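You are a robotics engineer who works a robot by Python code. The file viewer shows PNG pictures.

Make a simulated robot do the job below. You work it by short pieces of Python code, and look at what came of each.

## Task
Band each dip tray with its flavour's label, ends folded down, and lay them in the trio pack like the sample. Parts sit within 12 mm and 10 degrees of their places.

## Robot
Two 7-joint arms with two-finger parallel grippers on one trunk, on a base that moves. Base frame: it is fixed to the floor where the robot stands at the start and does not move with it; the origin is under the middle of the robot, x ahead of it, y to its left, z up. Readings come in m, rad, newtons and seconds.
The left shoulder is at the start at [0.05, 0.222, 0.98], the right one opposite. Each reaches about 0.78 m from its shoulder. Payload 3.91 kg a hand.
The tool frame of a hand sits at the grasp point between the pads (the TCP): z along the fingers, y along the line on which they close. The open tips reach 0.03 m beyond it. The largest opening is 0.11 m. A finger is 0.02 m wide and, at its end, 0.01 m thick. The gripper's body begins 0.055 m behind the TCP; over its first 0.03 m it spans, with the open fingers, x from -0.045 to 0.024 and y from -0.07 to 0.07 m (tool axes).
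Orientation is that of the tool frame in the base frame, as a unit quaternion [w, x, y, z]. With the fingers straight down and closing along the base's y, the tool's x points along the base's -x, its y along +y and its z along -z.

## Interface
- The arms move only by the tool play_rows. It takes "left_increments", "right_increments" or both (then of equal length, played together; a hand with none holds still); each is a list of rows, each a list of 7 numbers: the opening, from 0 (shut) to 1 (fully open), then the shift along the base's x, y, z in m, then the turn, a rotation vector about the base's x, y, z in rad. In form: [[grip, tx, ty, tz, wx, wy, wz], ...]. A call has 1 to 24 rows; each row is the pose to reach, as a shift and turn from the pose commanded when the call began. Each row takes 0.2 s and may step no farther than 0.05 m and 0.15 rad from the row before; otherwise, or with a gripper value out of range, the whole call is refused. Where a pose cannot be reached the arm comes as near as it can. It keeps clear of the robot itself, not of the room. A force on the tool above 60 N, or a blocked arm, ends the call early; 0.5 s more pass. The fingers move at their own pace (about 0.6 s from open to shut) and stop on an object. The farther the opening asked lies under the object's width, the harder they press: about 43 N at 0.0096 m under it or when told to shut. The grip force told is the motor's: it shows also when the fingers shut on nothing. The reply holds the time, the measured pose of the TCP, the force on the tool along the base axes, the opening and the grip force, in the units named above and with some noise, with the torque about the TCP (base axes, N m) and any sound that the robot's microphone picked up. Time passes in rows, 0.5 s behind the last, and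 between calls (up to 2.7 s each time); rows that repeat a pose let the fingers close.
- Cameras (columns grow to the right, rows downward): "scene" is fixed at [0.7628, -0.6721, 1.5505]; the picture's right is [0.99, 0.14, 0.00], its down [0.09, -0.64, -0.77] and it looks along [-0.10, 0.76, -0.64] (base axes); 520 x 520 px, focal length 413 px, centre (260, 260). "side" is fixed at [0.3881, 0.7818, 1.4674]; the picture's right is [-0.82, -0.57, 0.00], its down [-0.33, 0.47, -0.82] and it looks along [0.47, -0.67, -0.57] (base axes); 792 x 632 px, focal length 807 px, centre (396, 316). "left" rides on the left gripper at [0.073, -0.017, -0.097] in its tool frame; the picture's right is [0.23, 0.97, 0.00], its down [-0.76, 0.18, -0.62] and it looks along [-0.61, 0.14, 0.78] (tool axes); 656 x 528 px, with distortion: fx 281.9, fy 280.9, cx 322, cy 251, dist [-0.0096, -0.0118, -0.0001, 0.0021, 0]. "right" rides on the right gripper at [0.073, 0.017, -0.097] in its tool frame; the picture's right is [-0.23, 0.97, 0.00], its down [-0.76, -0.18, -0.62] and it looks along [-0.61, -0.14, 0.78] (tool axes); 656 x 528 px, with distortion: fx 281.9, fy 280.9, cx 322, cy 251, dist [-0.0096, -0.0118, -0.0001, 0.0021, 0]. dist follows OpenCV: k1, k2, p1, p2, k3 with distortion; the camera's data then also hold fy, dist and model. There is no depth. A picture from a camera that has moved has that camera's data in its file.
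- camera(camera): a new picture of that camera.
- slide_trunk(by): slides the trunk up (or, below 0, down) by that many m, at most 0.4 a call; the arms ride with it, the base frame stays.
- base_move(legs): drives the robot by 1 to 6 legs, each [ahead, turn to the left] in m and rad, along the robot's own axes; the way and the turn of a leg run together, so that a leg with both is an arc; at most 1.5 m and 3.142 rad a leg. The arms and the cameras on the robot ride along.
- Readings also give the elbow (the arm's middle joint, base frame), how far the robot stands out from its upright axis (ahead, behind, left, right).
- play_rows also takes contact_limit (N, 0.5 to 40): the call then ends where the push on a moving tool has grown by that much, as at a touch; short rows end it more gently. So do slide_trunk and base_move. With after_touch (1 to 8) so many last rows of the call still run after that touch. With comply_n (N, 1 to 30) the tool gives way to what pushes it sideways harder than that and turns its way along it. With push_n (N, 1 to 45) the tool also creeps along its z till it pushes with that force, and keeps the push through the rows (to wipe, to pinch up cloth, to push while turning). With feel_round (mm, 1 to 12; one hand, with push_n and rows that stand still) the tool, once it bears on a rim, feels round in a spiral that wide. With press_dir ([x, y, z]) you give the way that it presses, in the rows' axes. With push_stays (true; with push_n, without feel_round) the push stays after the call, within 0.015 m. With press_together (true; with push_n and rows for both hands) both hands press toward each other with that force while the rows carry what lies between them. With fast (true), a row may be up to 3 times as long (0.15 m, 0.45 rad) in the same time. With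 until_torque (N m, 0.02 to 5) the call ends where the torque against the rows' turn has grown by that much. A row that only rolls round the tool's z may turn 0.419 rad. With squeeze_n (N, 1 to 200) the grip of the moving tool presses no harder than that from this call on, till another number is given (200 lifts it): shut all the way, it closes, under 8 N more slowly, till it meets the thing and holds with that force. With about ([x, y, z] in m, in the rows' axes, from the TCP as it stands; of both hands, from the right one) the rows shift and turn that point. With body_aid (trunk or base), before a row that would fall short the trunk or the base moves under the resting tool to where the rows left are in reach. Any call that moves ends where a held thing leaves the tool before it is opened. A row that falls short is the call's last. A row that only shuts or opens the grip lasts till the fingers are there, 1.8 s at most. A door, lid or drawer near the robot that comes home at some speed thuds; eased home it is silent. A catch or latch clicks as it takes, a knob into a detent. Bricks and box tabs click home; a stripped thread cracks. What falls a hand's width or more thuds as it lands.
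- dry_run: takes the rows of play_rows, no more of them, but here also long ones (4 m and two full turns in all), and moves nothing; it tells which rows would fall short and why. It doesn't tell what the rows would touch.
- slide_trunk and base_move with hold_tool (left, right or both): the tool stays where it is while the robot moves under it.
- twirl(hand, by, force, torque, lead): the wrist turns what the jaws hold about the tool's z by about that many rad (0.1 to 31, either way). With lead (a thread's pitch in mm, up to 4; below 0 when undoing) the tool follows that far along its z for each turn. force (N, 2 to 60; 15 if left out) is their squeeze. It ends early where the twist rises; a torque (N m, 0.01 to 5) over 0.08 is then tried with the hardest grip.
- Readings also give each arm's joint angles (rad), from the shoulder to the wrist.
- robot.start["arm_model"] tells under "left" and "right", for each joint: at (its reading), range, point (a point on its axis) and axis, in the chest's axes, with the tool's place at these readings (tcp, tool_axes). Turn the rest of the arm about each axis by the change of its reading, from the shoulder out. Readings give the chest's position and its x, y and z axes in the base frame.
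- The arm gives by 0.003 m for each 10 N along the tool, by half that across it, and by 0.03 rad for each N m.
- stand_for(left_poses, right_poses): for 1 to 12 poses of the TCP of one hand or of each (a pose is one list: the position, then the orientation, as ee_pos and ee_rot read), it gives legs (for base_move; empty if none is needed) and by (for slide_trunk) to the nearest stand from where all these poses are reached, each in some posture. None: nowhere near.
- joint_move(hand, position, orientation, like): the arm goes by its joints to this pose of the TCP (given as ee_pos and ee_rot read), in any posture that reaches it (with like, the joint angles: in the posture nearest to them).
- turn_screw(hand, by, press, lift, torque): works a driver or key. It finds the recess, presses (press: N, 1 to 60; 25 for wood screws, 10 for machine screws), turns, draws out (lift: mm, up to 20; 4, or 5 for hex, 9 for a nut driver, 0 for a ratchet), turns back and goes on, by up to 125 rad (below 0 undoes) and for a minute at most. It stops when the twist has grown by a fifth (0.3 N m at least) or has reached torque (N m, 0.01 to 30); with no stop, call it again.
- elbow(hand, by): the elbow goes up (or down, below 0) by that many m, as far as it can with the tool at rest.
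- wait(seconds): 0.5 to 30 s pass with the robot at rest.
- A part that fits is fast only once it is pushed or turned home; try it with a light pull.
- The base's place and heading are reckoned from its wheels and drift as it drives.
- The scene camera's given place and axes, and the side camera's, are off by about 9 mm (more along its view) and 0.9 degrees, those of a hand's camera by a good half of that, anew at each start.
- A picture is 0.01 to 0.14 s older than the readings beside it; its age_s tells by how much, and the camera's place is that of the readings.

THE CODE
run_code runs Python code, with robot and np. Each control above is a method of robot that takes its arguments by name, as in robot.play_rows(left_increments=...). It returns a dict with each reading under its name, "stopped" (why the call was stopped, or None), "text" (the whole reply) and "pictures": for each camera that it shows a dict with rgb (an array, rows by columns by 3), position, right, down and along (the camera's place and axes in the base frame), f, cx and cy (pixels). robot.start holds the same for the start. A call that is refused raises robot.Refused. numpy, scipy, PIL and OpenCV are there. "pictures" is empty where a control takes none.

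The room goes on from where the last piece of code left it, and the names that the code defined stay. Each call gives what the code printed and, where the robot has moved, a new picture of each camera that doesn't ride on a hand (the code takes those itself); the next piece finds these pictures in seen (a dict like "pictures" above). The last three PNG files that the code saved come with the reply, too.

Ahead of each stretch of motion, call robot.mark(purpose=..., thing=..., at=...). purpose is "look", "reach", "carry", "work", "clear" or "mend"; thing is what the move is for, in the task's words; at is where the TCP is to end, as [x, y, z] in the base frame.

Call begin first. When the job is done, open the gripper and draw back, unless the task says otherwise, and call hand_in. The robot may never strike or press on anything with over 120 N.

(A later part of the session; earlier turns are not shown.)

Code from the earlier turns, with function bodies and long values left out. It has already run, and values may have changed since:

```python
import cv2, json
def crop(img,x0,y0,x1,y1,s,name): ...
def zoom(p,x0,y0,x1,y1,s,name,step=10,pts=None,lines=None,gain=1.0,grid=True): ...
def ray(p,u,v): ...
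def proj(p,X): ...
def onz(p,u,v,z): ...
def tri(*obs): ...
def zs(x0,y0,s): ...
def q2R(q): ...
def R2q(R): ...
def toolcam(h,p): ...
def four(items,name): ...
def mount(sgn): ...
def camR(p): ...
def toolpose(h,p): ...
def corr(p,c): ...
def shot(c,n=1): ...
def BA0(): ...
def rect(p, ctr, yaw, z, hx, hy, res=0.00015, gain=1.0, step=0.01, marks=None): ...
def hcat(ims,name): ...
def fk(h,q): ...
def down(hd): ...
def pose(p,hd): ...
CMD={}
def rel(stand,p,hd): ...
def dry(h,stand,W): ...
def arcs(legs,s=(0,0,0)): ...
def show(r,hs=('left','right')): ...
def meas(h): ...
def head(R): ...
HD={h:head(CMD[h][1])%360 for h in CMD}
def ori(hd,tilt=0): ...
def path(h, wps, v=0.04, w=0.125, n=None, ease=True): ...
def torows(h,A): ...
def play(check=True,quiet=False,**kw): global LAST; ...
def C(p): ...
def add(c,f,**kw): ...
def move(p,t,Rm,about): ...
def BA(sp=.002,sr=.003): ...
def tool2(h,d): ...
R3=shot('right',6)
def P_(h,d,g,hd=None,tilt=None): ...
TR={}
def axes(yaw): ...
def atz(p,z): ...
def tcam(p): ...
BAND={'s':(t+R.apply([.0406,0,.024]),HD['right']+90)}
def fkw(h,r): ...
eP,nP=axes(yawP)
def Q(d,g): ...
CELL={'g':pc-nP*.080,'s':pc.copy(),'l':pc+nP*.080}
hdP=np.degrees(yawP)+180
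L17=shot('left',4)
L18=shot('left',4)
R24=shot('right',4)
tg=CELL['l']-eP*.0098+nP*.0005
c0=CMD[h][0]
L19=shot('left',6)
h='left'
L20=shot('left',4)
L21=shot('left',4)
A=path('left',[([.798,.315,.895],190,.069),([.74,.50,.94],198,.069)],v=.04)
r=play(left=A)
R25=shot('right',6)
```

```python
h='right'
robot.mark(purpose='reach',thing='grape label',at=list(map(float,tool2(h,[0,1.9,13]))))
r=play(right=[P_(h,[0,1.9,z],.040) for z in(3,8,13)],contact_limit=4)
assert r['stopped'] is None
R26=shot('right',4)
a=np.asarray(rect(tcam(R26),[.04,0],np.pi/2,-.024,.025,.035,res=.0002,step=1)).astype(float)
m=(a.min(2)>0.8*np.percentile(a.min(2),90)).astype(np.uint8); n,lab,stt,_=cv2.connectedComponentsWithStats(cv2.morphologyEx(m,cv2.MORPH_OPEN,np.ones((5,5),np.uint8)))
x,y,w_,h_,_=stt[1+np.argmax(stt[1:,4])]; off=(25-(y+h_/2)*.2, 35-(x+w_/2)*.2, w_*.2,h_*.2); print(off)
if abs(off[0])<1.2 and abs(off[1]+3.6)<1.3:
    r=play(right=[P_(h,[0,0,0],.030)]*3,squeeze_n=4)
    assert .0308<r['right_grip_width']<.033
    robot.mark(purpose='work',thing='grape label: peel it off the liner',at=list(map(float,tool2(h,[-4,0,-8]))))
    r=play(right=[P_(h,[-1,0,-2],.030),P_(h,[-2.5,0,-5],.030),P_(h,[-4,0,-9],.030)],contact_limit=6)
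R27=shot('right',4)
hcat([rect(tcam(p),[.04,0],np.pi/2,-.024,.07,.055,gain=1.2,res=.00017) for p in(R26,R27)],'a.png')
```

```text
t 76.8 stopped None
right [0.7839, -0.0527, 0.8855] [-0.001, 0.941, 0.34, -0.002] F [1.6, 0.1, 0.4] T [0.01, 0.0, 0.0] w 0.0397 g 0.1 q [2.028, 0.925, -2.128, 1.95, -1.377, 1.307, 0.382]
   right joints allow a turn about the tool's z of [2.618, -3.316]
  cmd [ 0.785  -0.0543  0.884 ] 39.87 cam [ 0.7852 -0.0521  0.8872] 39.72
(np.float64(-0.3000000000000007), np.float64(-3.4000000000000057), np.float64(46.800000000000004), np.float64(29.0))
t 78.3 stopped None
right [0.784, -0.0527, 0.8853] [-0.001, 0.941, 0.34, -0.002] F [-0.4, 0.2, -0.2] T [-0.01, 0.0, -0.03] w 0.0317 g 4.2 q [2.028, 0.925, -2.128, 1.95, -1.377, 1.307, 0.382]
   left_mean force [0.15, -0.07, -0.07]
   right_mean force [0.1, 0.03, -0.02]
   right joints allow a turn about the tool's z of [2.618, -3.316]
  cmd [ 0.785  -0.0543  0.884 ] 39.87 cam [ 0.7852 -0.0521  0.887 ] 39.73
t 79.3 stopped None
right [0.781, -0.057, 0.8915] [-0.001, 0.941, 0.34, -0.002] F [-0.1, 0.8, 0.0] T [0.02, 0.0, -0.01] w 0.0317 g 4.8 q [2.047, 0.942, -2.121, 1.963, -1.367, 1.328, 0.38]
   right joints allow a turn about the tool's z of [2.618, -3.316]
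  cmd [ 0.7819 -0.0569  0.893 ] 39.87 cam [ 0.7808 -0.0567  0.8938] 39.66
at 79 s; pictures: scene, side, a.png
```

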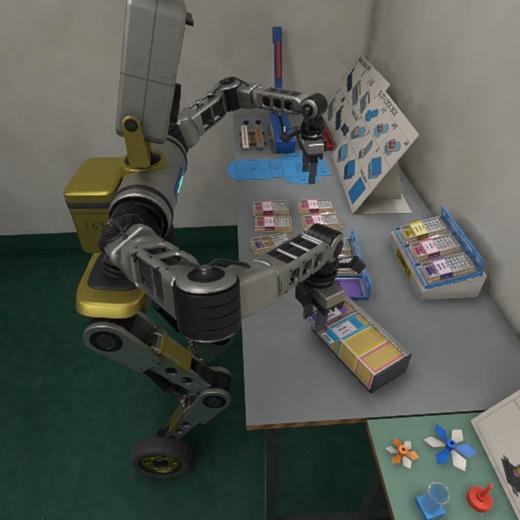

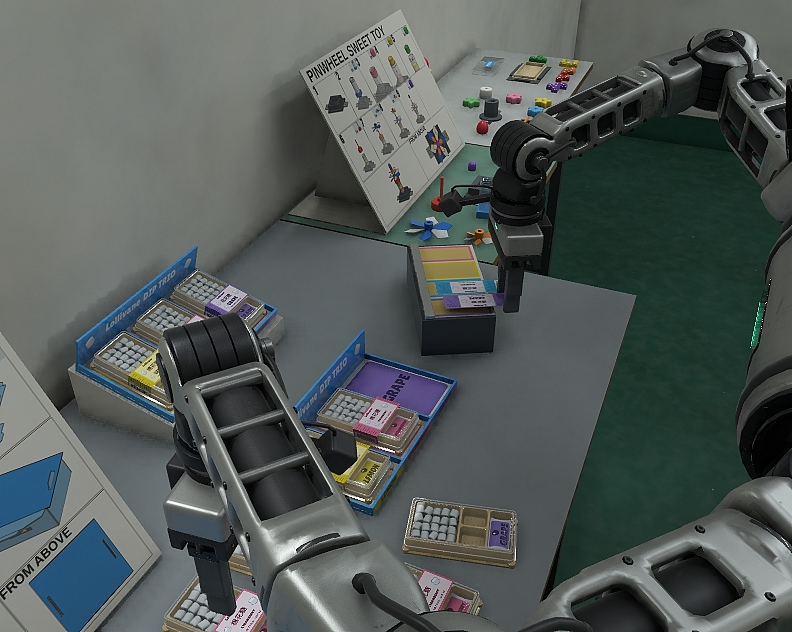

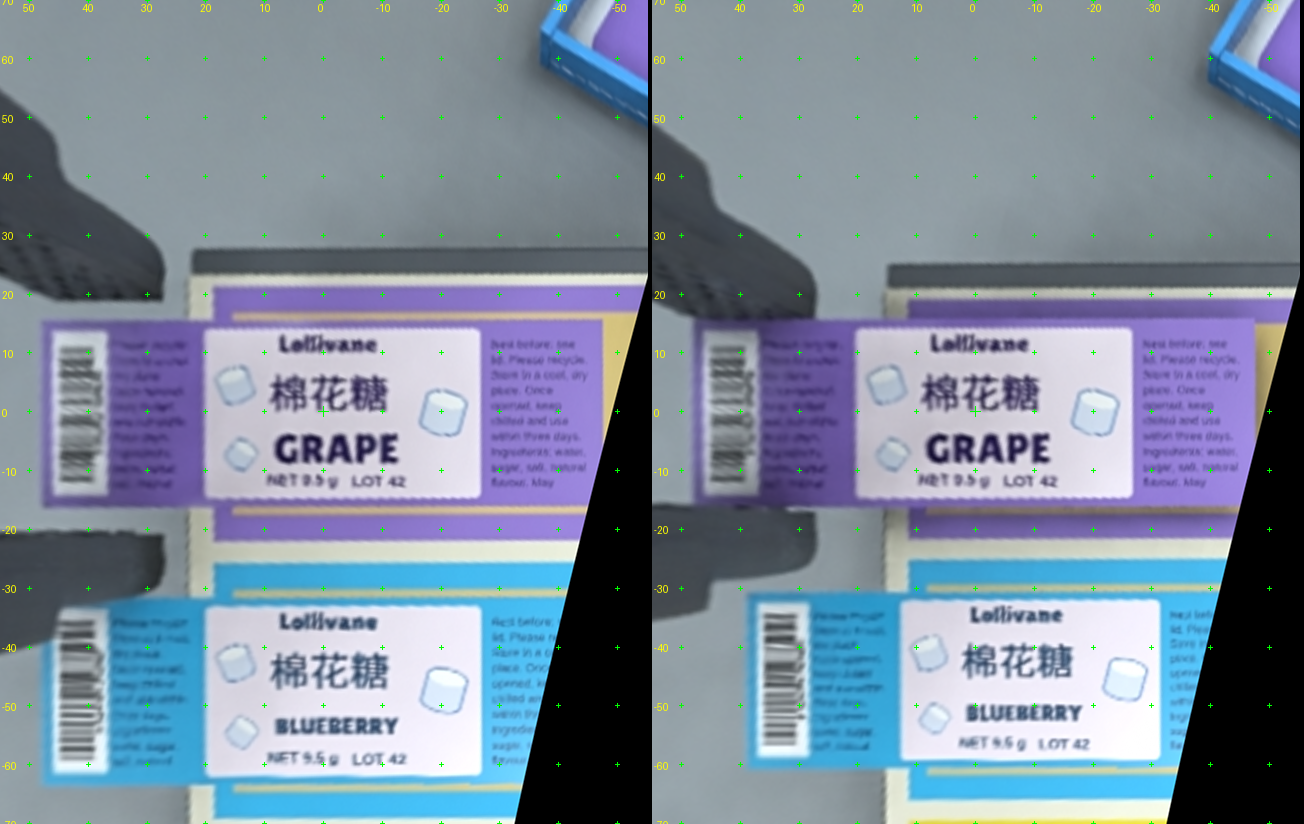

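```python
ex,ey=axes(TR['g'][1]); pl=TR['g'][0]+ey*.040+ex*.001; hd=np.degrees(TR['g'][1])-90.3
robot.mark(purpose='carry',thing='grape label onto the grape dip tray',at=list(map(float,atz(pl,.845))))
A=path('right',[([.768,-.038,.915],33,.030),([.66,.26,.90],-50,.030),(atz(pl,.861),hd,.030)],v=.035,w=.13)
A=np.vstack([A,np.r_[atz(pl,.857),hd,.030,0]]); print(len(A))
print(robot.dry_run(right_increments=torows('right',np.vstack([A,np.r_[atz(pl,.843),hd,.030,0],np.r_[atz(pl+ey*.004,.843),hd-2,.030,0]])))['text'])
r=play(right=A)
R28=shot('right',6)
zz=r['right_ee_pos'][2]-.820
hcat([rect(tcam(R28),[.04,0],np.pi/2,-z,.08,.055,gain=1.2,res=.00016) for z in(zz,.025)],'a.png'); print(zz)
```

```text
17
every row is in reach
t 83.0 stopped None
right [0.6221, 0.3133, 0.8566] [-0.001, 0.84, -0.542, 0.001] F [0.1, -0.2, -0.3] T [0.02, -0.02, 0.01] w 0.0317 g 5.1 q [2.047, -0.347, -2.037, 1.531, -1.016, 1.021, 2.908]
   right joints allow a turn about the tool's z of [0.0, -5.934]
  cmd [0.6224 0.3126 0.857 ] -65.36 cam [0.6221 0.3123 0.8566] -65.6
0.03660000000000008
at 83 s; pictures: scene, side, a.png
```

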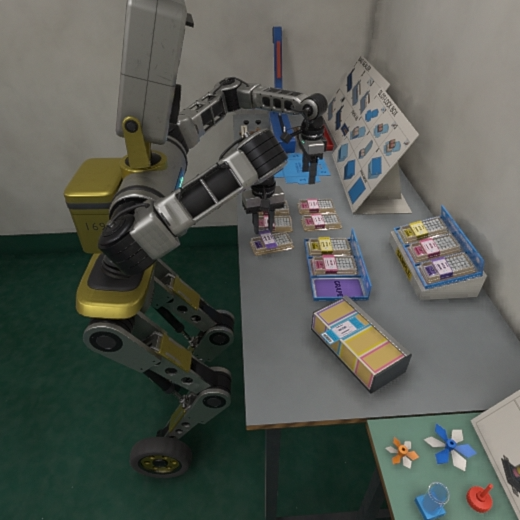

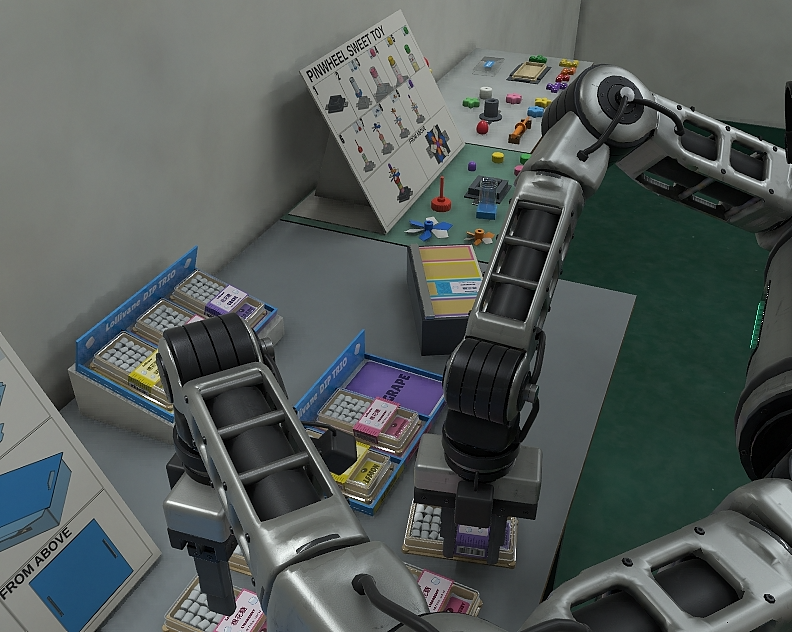

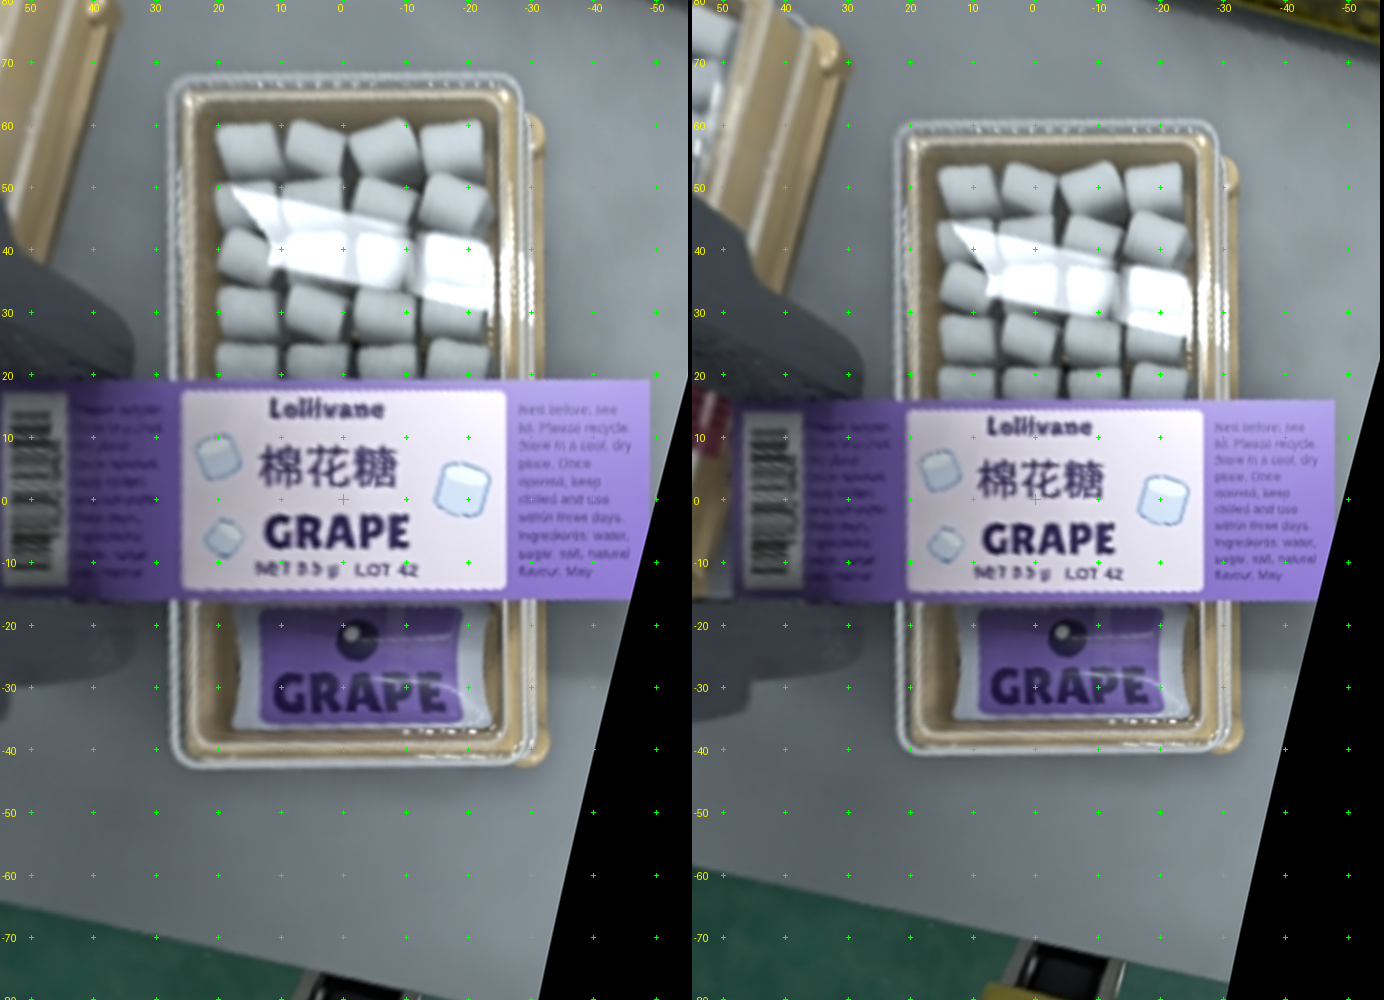

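```python
hd=HD[h]+.1
r=play(right=[P_(h,[.7,-.3,z],.030,hd) for z in(3,7,9.3,10.5,11.3,12,12.7,13.3)],contact_limit=2.5)
R29=shot('right',6); hcat([rect(tcam(R29),[.04,0],np.pi/2,-.025,.08,.06,gain=1.2,res=.00016)],'a.png')
```

```text
t 85.1 stopped stopped in row 8 (right hand): the force on the tool changed by as much as was asked; the commanded pose now lies on the row's line, as far along as the tool got
right [0.6225, 0.3126, 0.845] [-0.001, 0.841, -0.541, 0.001] F [0.1, 0.8, 0.0] T [-0.02, 0.02, -0.04] w 0.0317 g 5.0 q [2.028, -0.36, -2.059, 1.522, -1.028, 1.002, 2.908]
   right joints allow a turn about the tool's z of [0.0, -5.934]
   stopped in row 8 (right hand) the force on the tool changed by as much as was asked; the commanded pose now lies on the row's line, as far along as the tool got
  cmd [0.6223 0.3125 0.8453] -65.45 cam [0.622  0.3124 0.8455] -65.45
at 85 s; pictures: scene, side, a.png
```

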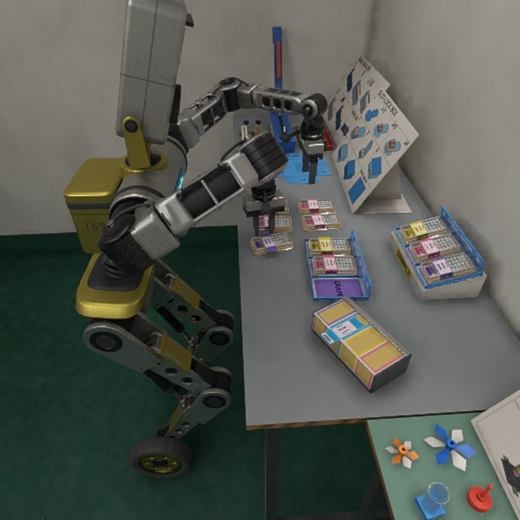

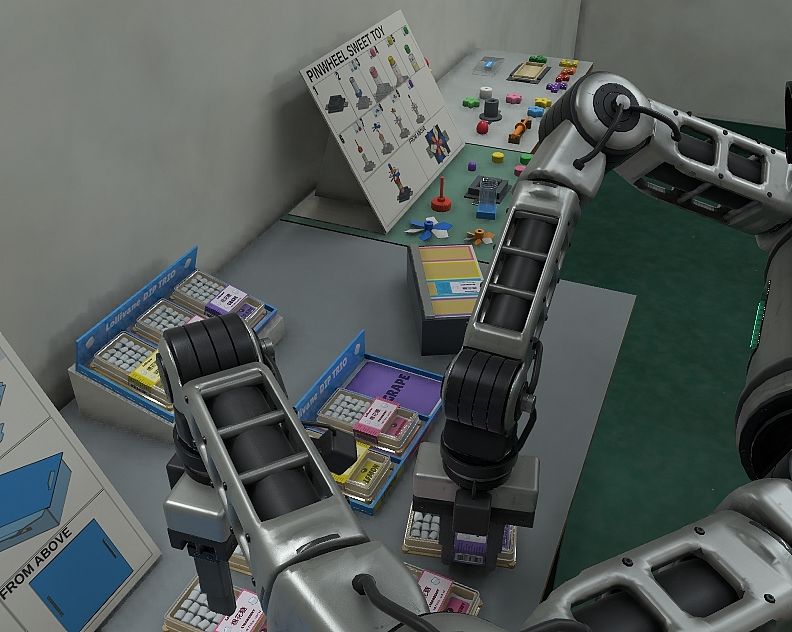

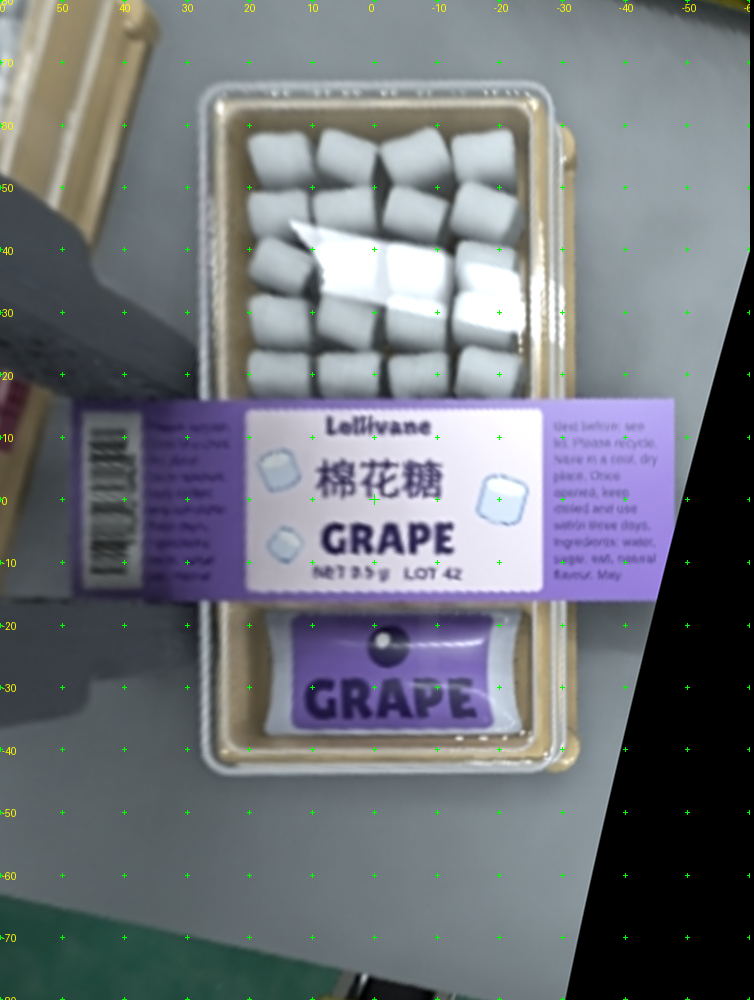

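```python
h='right'
t,R=CMD['right']; BAND['g']=(t+R.apply([.040,0,.025]),HD['right']+90); print(BAND)
robot.mark(purpose='clear',thing='grape label',at=[.665,-.12,.95])
r=play(right=[P_(h,[0,0,0],.040),P_(h,[0,0,0],.040),P_(h,[-.5,0,-7],.040),P_(h,[-1,0,-22],.040)])
R30=shot('right',4)
robot.mark(purpose='reach',thing='grape label on its tray (left hand)',at=list(map(float,atz(BAND['g'][0],.851))))
AR=path('right',[([.635,.27,.905],-58,.045),([.665,-.12,.95],0,.08)],v=.038,w=.13)
AL=path('left',[(atz(BAND['g'][0],.885)+[.012,.03,0],204,.069),(atz(BAND['g'][0],.866),BAND['g'][1]+180.4,.069)],n=11)
AL=np.vstack([[P_('left',[0,0,0],.069)]]*4+[AL,np.r_[atz(BAND['g'][0],.862),BAND['g'][1]+180.4,.069,0]]); print(len(AR),len(AL))
r=play(left=AL,right=AR)
L22=shot('left',6)
hcat([rect(tcam(R30),[.041,0],np.pi/2,-.046,.08,.055,gain=1.2,res=.00017),rect(tcam(L22),[0,0],np.pi,-.042,.08,.065,gain=1.2,res=.00017)],'b.png')
```

```text
{'s': (array([0.6879, 0.0568, 0.8205]), np.float64(11.262273504280373)), 'l': (array([0.6528, 0.179 , 0.8199]), np.float64(20.962289469999746)), 'g': (array([0.639 , 0.2762, 0.8202]), np.float64(24.548911319386733))}
t 86.3 stopped None
right [0.6211, 0.3136, 0.8693] [0.001, 0.841, -0.541, -0.003] F [-0.6, -0.2, 0.1] T [0.0, 0.01, -0.01] w 0.04 g 0.0 q [2.063, -0.337, -2.011, 1.522, -0.993, 1.052, 2.889]
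   right joints allow a turn about the tool's z of [0.0, -5.934]
  cmd [0.6218 0.3133 0.8673] -65.45 cam [0.6213 0.3144 0.8692] -65.41
14 16
t 90.1 stopped None
left [0.6327, 0.2768, 0.8631] [0.002, -0.213, 0.977, -0.001] F [-0.8, 1.1, 0.1] T [-0.03, -0.02, -0.02] w 0.0686 g 0.0 q [1.735, 0.679, -1.805, 2.262, -1.557, 1.388, -1.299]
right [0.6681, -0.1195, 0.95] [0.003, 1.0, 0.0, 0.001] F [0.7, 0.2, -0.1] T [0.03, 0.0, 0.02] w 0.0798 g 0.0 q [2.386, 1.382, -2.126, 2.384, -1.297, 1.644, 1.126]
   left joints allow a turn about the tool's z of [1.571, -4.189]
   right joints allow a turn about the tool's z of [1.92, -4.014]
  cmd [0.639  0.2762 0.862 ] 204.95 cam [0.6347 0.2771 0.8636] -155.3
  cmd [ 0.665 -0.12   0.95 ] -0.0 cam [ 0.6683 -0.1201  0.9504] -0.0
at 90 s; pictures: scene, side, b.png
```

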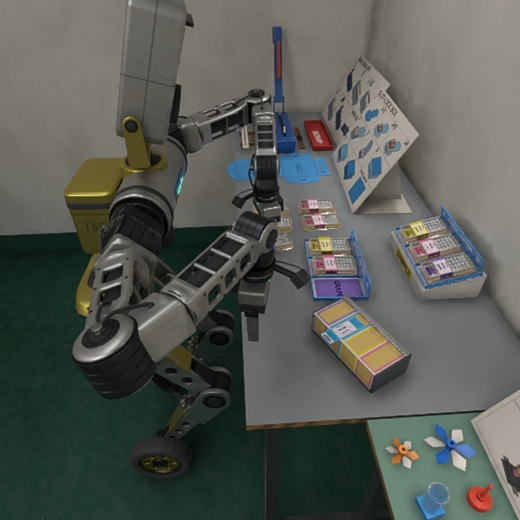

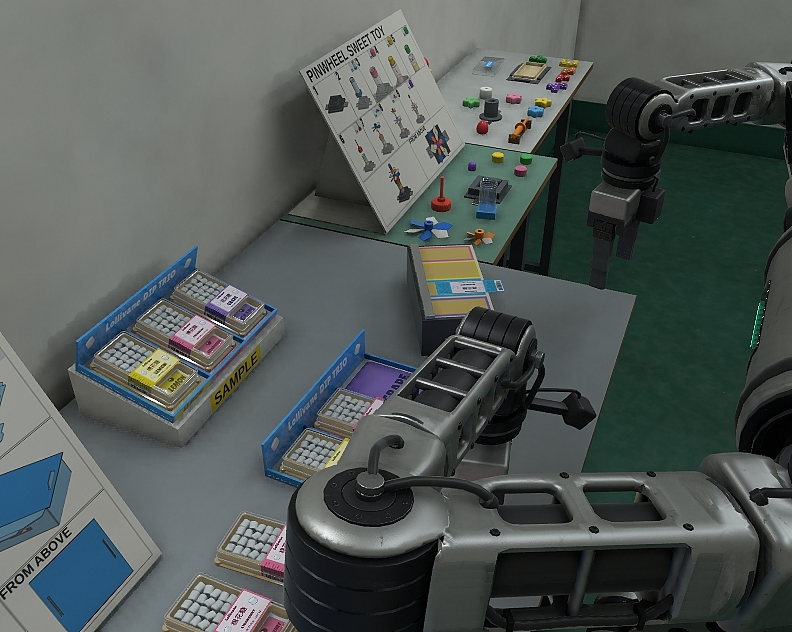

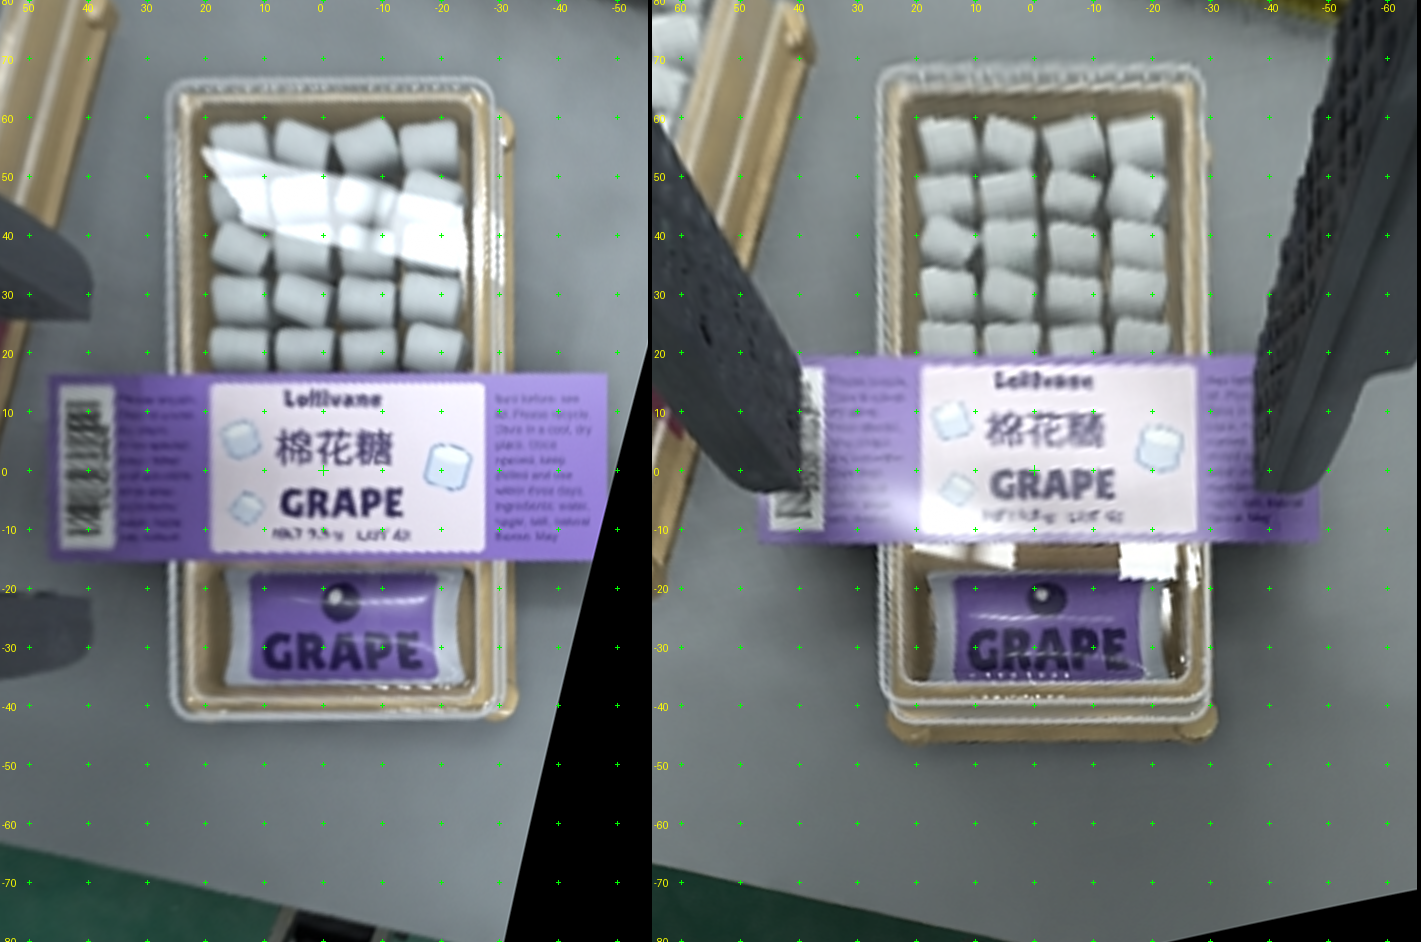

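```python
h='left'
r=play(left=[P_(h,[0,.8,z],.069) for z in(3.5,7,9.5)],contact_limit=4)
L23=shot('left',6)
hcat([rect(tcam(L23),[0,0],np.pi,-.0325,.08,.065,gain=1.2,res=.00015)],'b.png')
```

```text
t 91.0 stopped None
left [0.6362, 0.2762, 0.8549] [0.002, -0.213, 0.977, -0.001] F [-0.4, 0.1, -0.6] T [-0.01, 0.02, -0.01] w 0.0686 g 0.0 q [1.716, 0.674, -1.819, 2.253, -1.585, 1.375, -1.299]
   left joints allow a turn about the tool's z of [1.571, -4.189]
  cmd [0.6386 0.277  0.8525] 204.95 cam [0.6375 0.2758 0.8558] -155.39
at 91 s; pictures: scene, side, b.png
```

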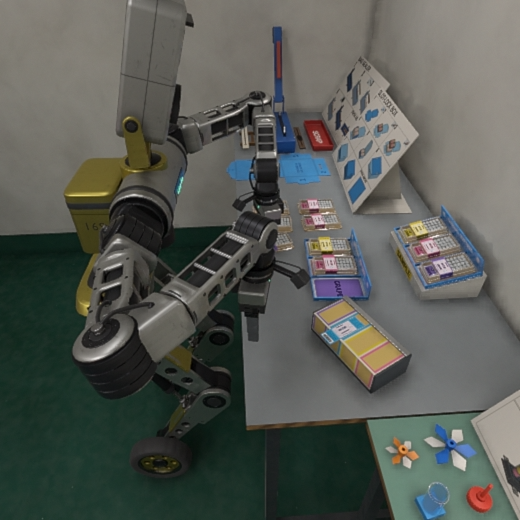

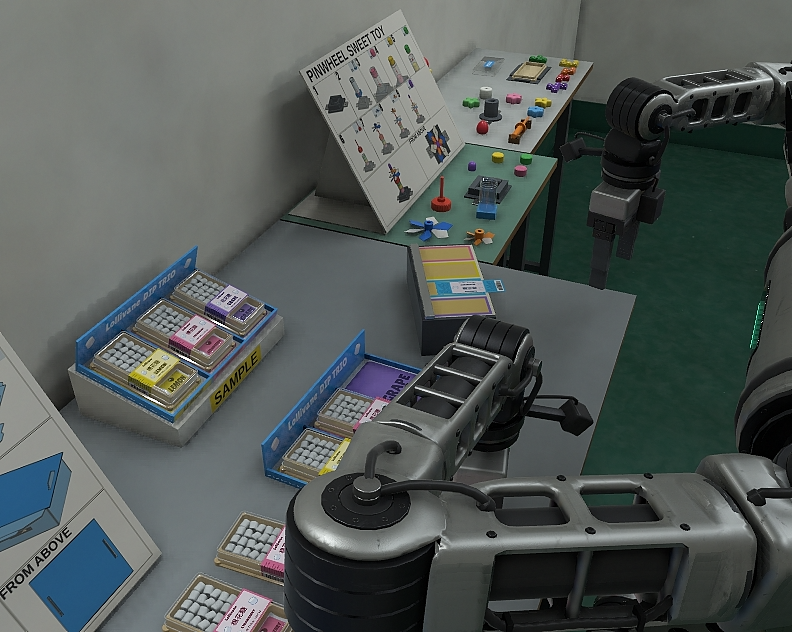

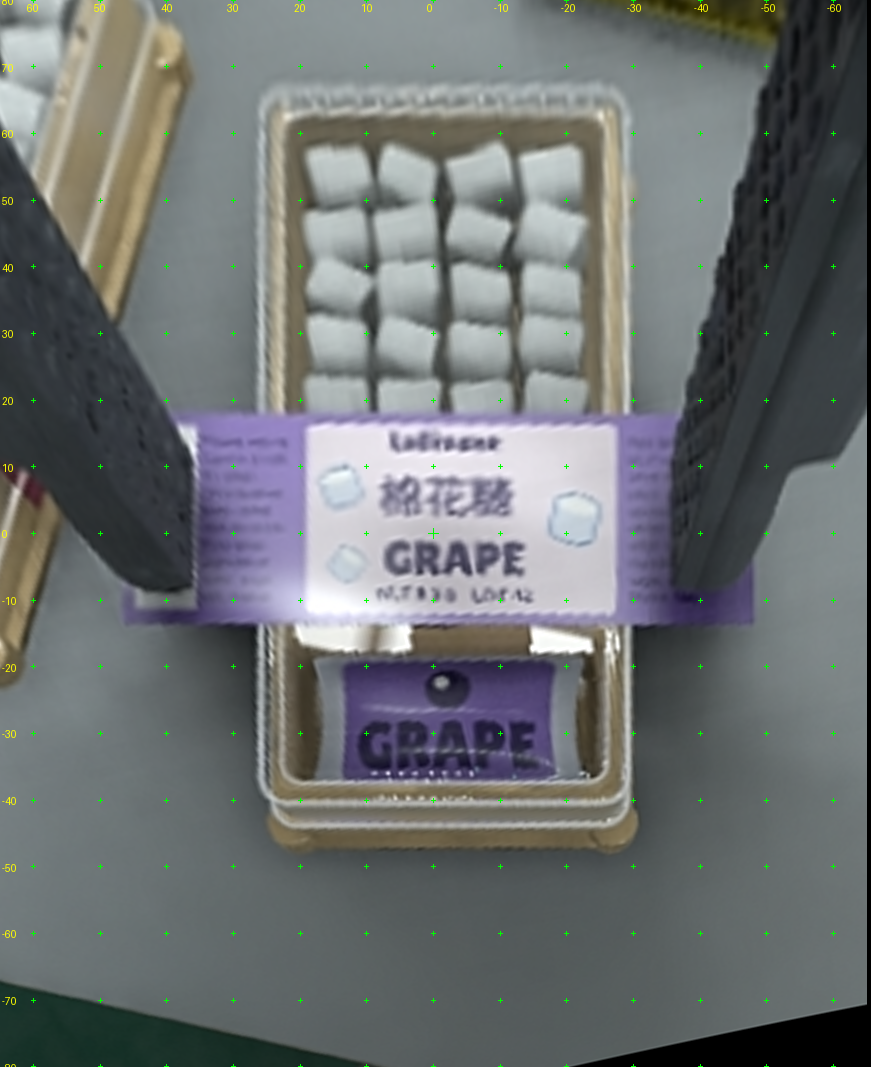

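```python
top=tool2(h,[-1.5,-.7,4.5]); Rl=CMD[h][1]
robot.mark(purpose='work',thing='grape label: fold its ends down and press it home',at=list(map(float,Q([0,0,11],0)[:3])))
r=play(left=[Q([0,0,z],.069) for z in(-2,.5,3,5.5,8.5,11)],contact_limit=8)
L24=shot('left',4)
assert r['stopped'] is None
r=play(left=[Q([0,0,11],.055)]*3,squeeze_n=18)
L25=shot('left',4)
hcat([rect(tcam(p),[0,0],np.pi,-.0185,.07,.045,gain=1.3,res=.00014) for p in(L24,L25)],'a.png')
```

```text
t 92.7 stopped None
left [0.6383, 0.2762, 0.8389] [0.002, -0.213, 0.977, -0.001] F [0.1, 0.1, -0.5] T [-0.02, -0.03, -0.03] w 0.0686 g 0.1 q [1.681, 0.665, -1.843, 2.241, -1.635, 1.354, -1.295]
   left joints allow a turn about the tool's z of [1.571, -4.189]
  cmd [0.6403 0.2769 0.837 ] 204.95 cam [0.6378 0.2763 0.8382] -155.26
t 93.9 stopped None
left [0.6383, 0.2761, 0.8392] [0.002, -0.213, 0.977, -0.001] F [0.2, -0.1, -0.5] T [0.01, 0.05, -0.01] w 0.0636 g 16.2 q [1.681, 0.665, -1.843, 2.241, -1.634, 1.354, -1.295]
   left_mean force [0.0, -0.16, 0.0]
   right_mean force [0.06, 0.01, -0.22]
   left joints allow a turn about the tool's z of [1.571, -4.189]
   heard thud, thud
  cmd [0.6403 0.2769 0.837 ] 204.95 cam [0.6379 0.2763 0.8386] -155.27
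at 94 s; pictures: scene, side, a.png
```

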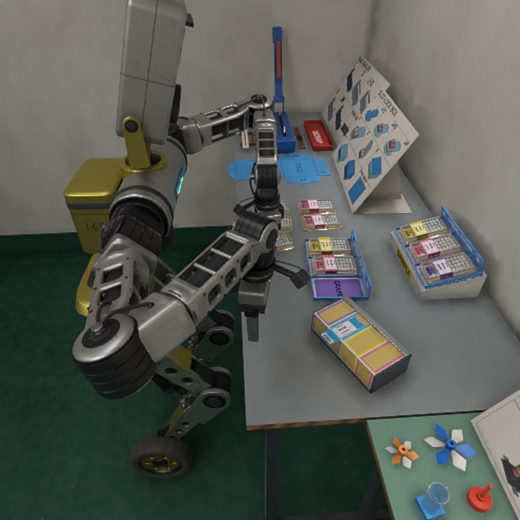

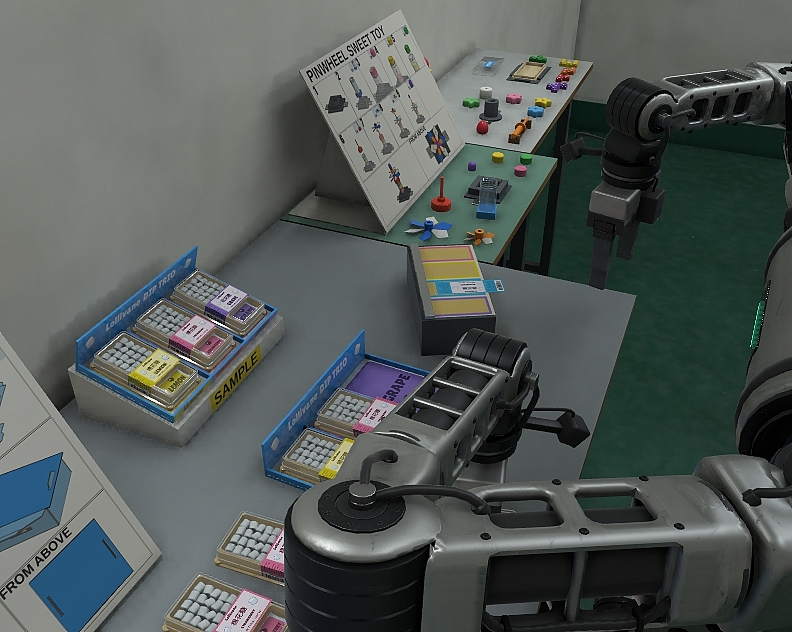

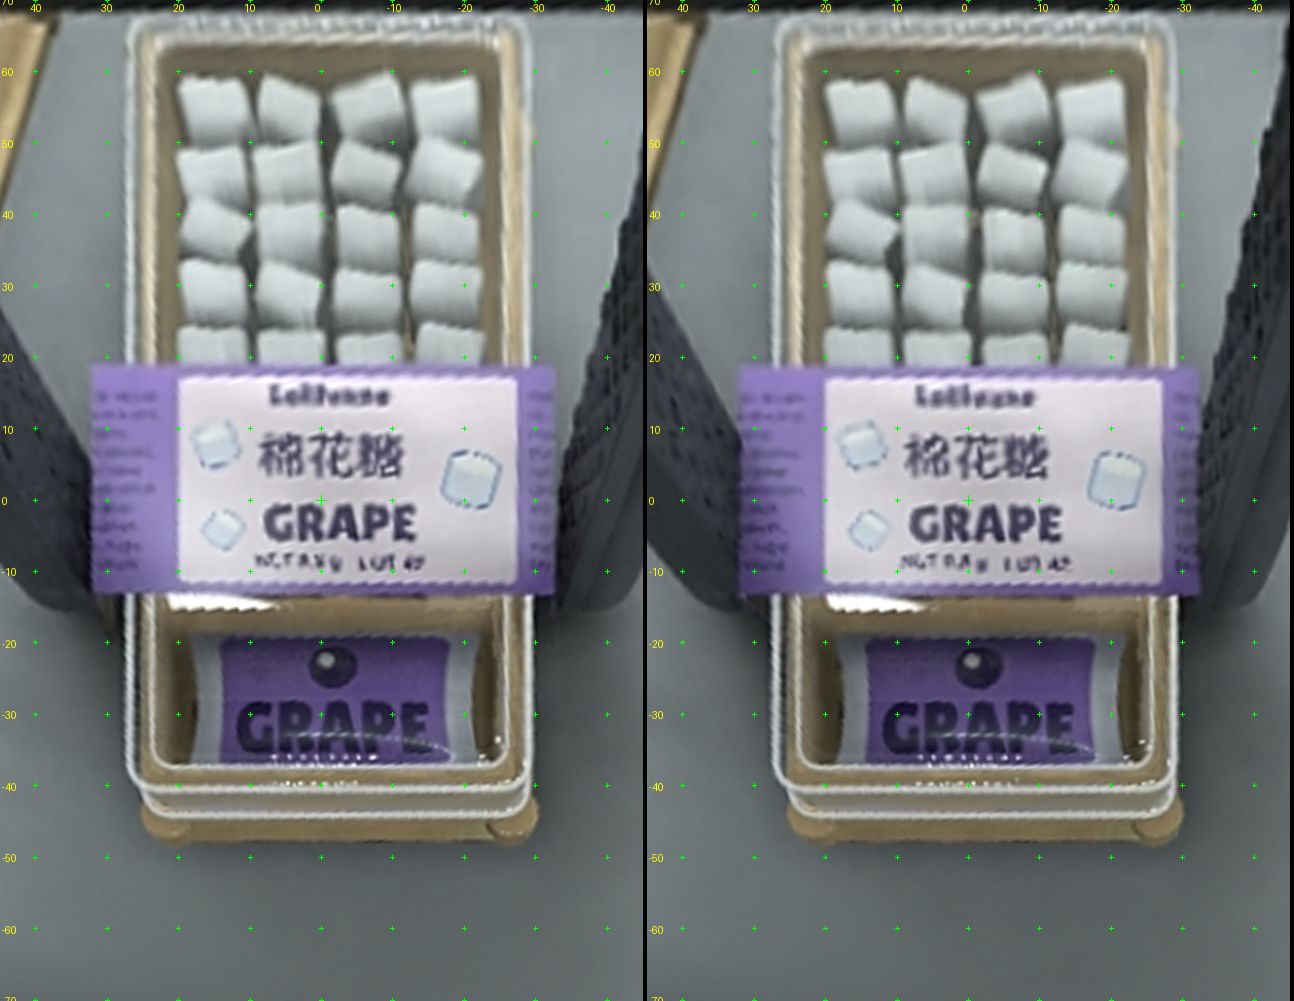

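```python
r=play(left=[Q([0,0,z],.055) for z in(13,15,16.3,16.3)])
L26=shot('left',4)
r=play(left=[Q([0,0,11],.055),Q([0,0,5.5],.055)])
L27=shot('left',4)
hcat([rect(tcam(p),[0,0],np.pi,-.0182,.07,.045,gain=1.3,res=.00014) for p in(L26,L27)],'a.png')
```

```text
t 94.8 stopped None
left [0.6367, 0.2752, 0.8383] [0.003, -0.213, 0.977, -0.002] F [-0.1, -0.7, 9.3] T [0.02, 0.02, -0.01] w 0.0636 g 15.9 q [1.679, 0.667, -1.843, 2.239, -1.637, 1.353, -1.297]
   left joints allow a turn about the tool's z of [1.571, -4.363]
  cmd [0.6403 0.2769 0.8317] 204.95 cam [0.638  0.2768 0.8394] -155.32
t 95.5 stopped None
left [0.6375, 0.2752, 0.8429] [0.002, -0.213, 0.977, -0.001] F [0.5, -0.4, -0.3] T [0.0, 0.01, -0.02] w 0.0636 g 16.2 q [1.686, 0.667, -1.833, 2.241, -1.621, 1.363, -1.297]
   left joints allow a turn about the tool's z of [1.571, -4.189]
  cmd [0.6403 0.2769 0.8425] 204.95 cam [0.639  0.2758 0.8444] -155.35
at 96 s; pictures: scene, side, a.png
```

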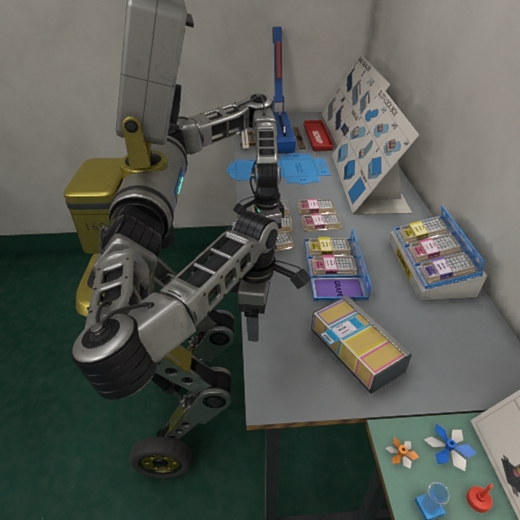

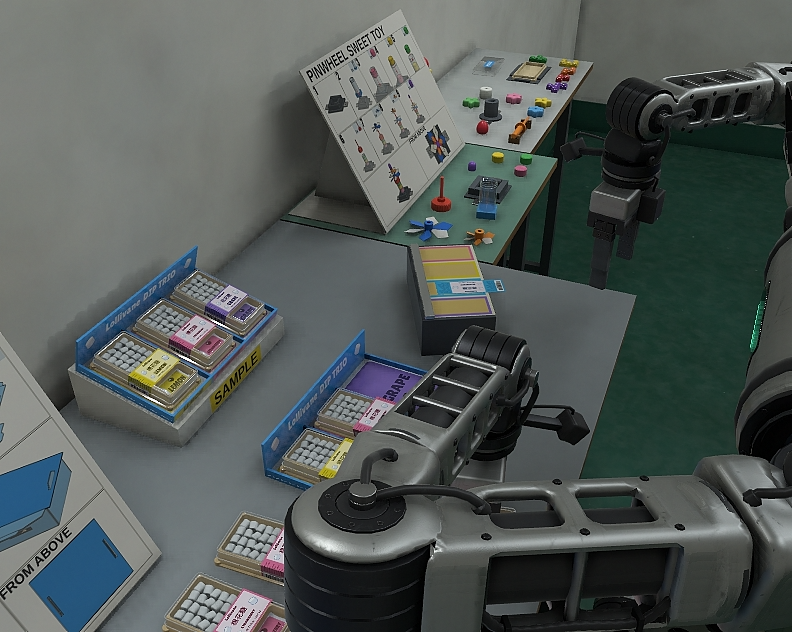

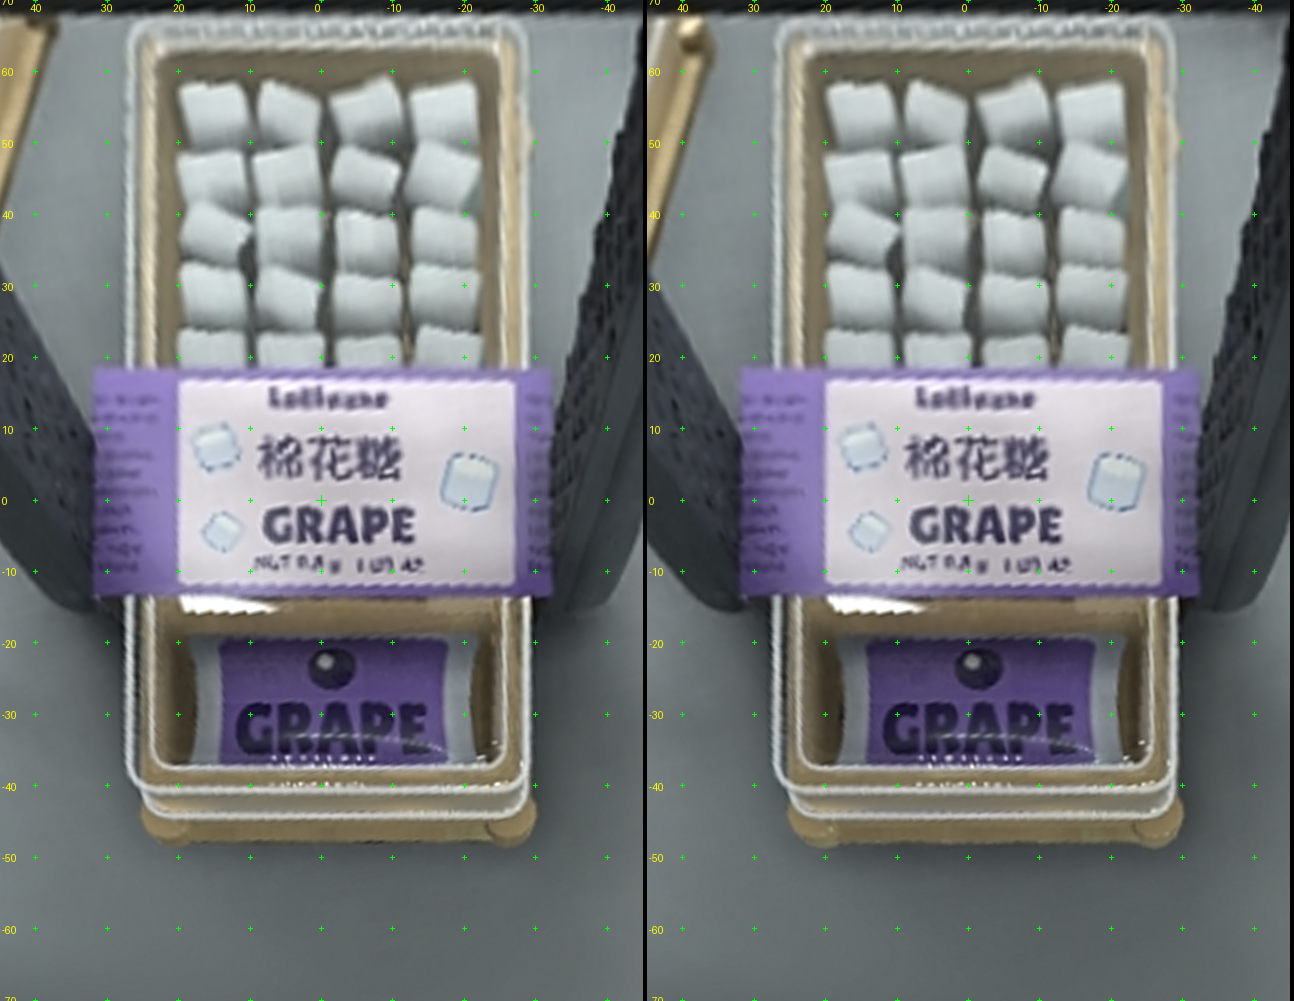

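```python
tg=CELL['g']-eP*.012+nP*.0007; c0=CMD[h][0]
robot.mark(purpose='carry',thing='banded grape tray into the trio pack',at=list(map(float,atz(tg,.843))))
A=path('left',[(atz(c0+(tg-c0)*.07,.876),HD[h]-1,.055),(atz(c0+(tg-c0)*.95,.879),hdP,.055),(atz(tg,.857),hdP,.055)],v=.022); print(len(A))
r=play(left=A)
L28=shot('left',6)
hcat([rect(tcam(L28),[0,0],np.pi,-z,.08,.055,gain=1.3,res=.00017) for z in(.0182,.046)],'a.png')
C2=shot('scene',8); zoom(C2,295,225,385,310,12,'b.png',gain=1.3)
```

```text
15
t 98.9 stopped None
left [0.8276, 0.121, 0.8573] [0.0, -0.078, 0.997, -0.002] F [0.1, 0.1, 0.3] T [0.02, 0.0, -0.03] w 0.0636 g 16.5 q [1.616, -0.072, -1.724, 1.091, -1.459, 1.449, -1.99]
   left joints allow a turn about the tool's z of [0.873, -5.061]
  cmd [0.8298 0.1228 0.857 ] 189.16 cam [0.8288 0.1216 0.8577] -171.09
at 99 s; pictures: scene, side, a.png, b.png
```

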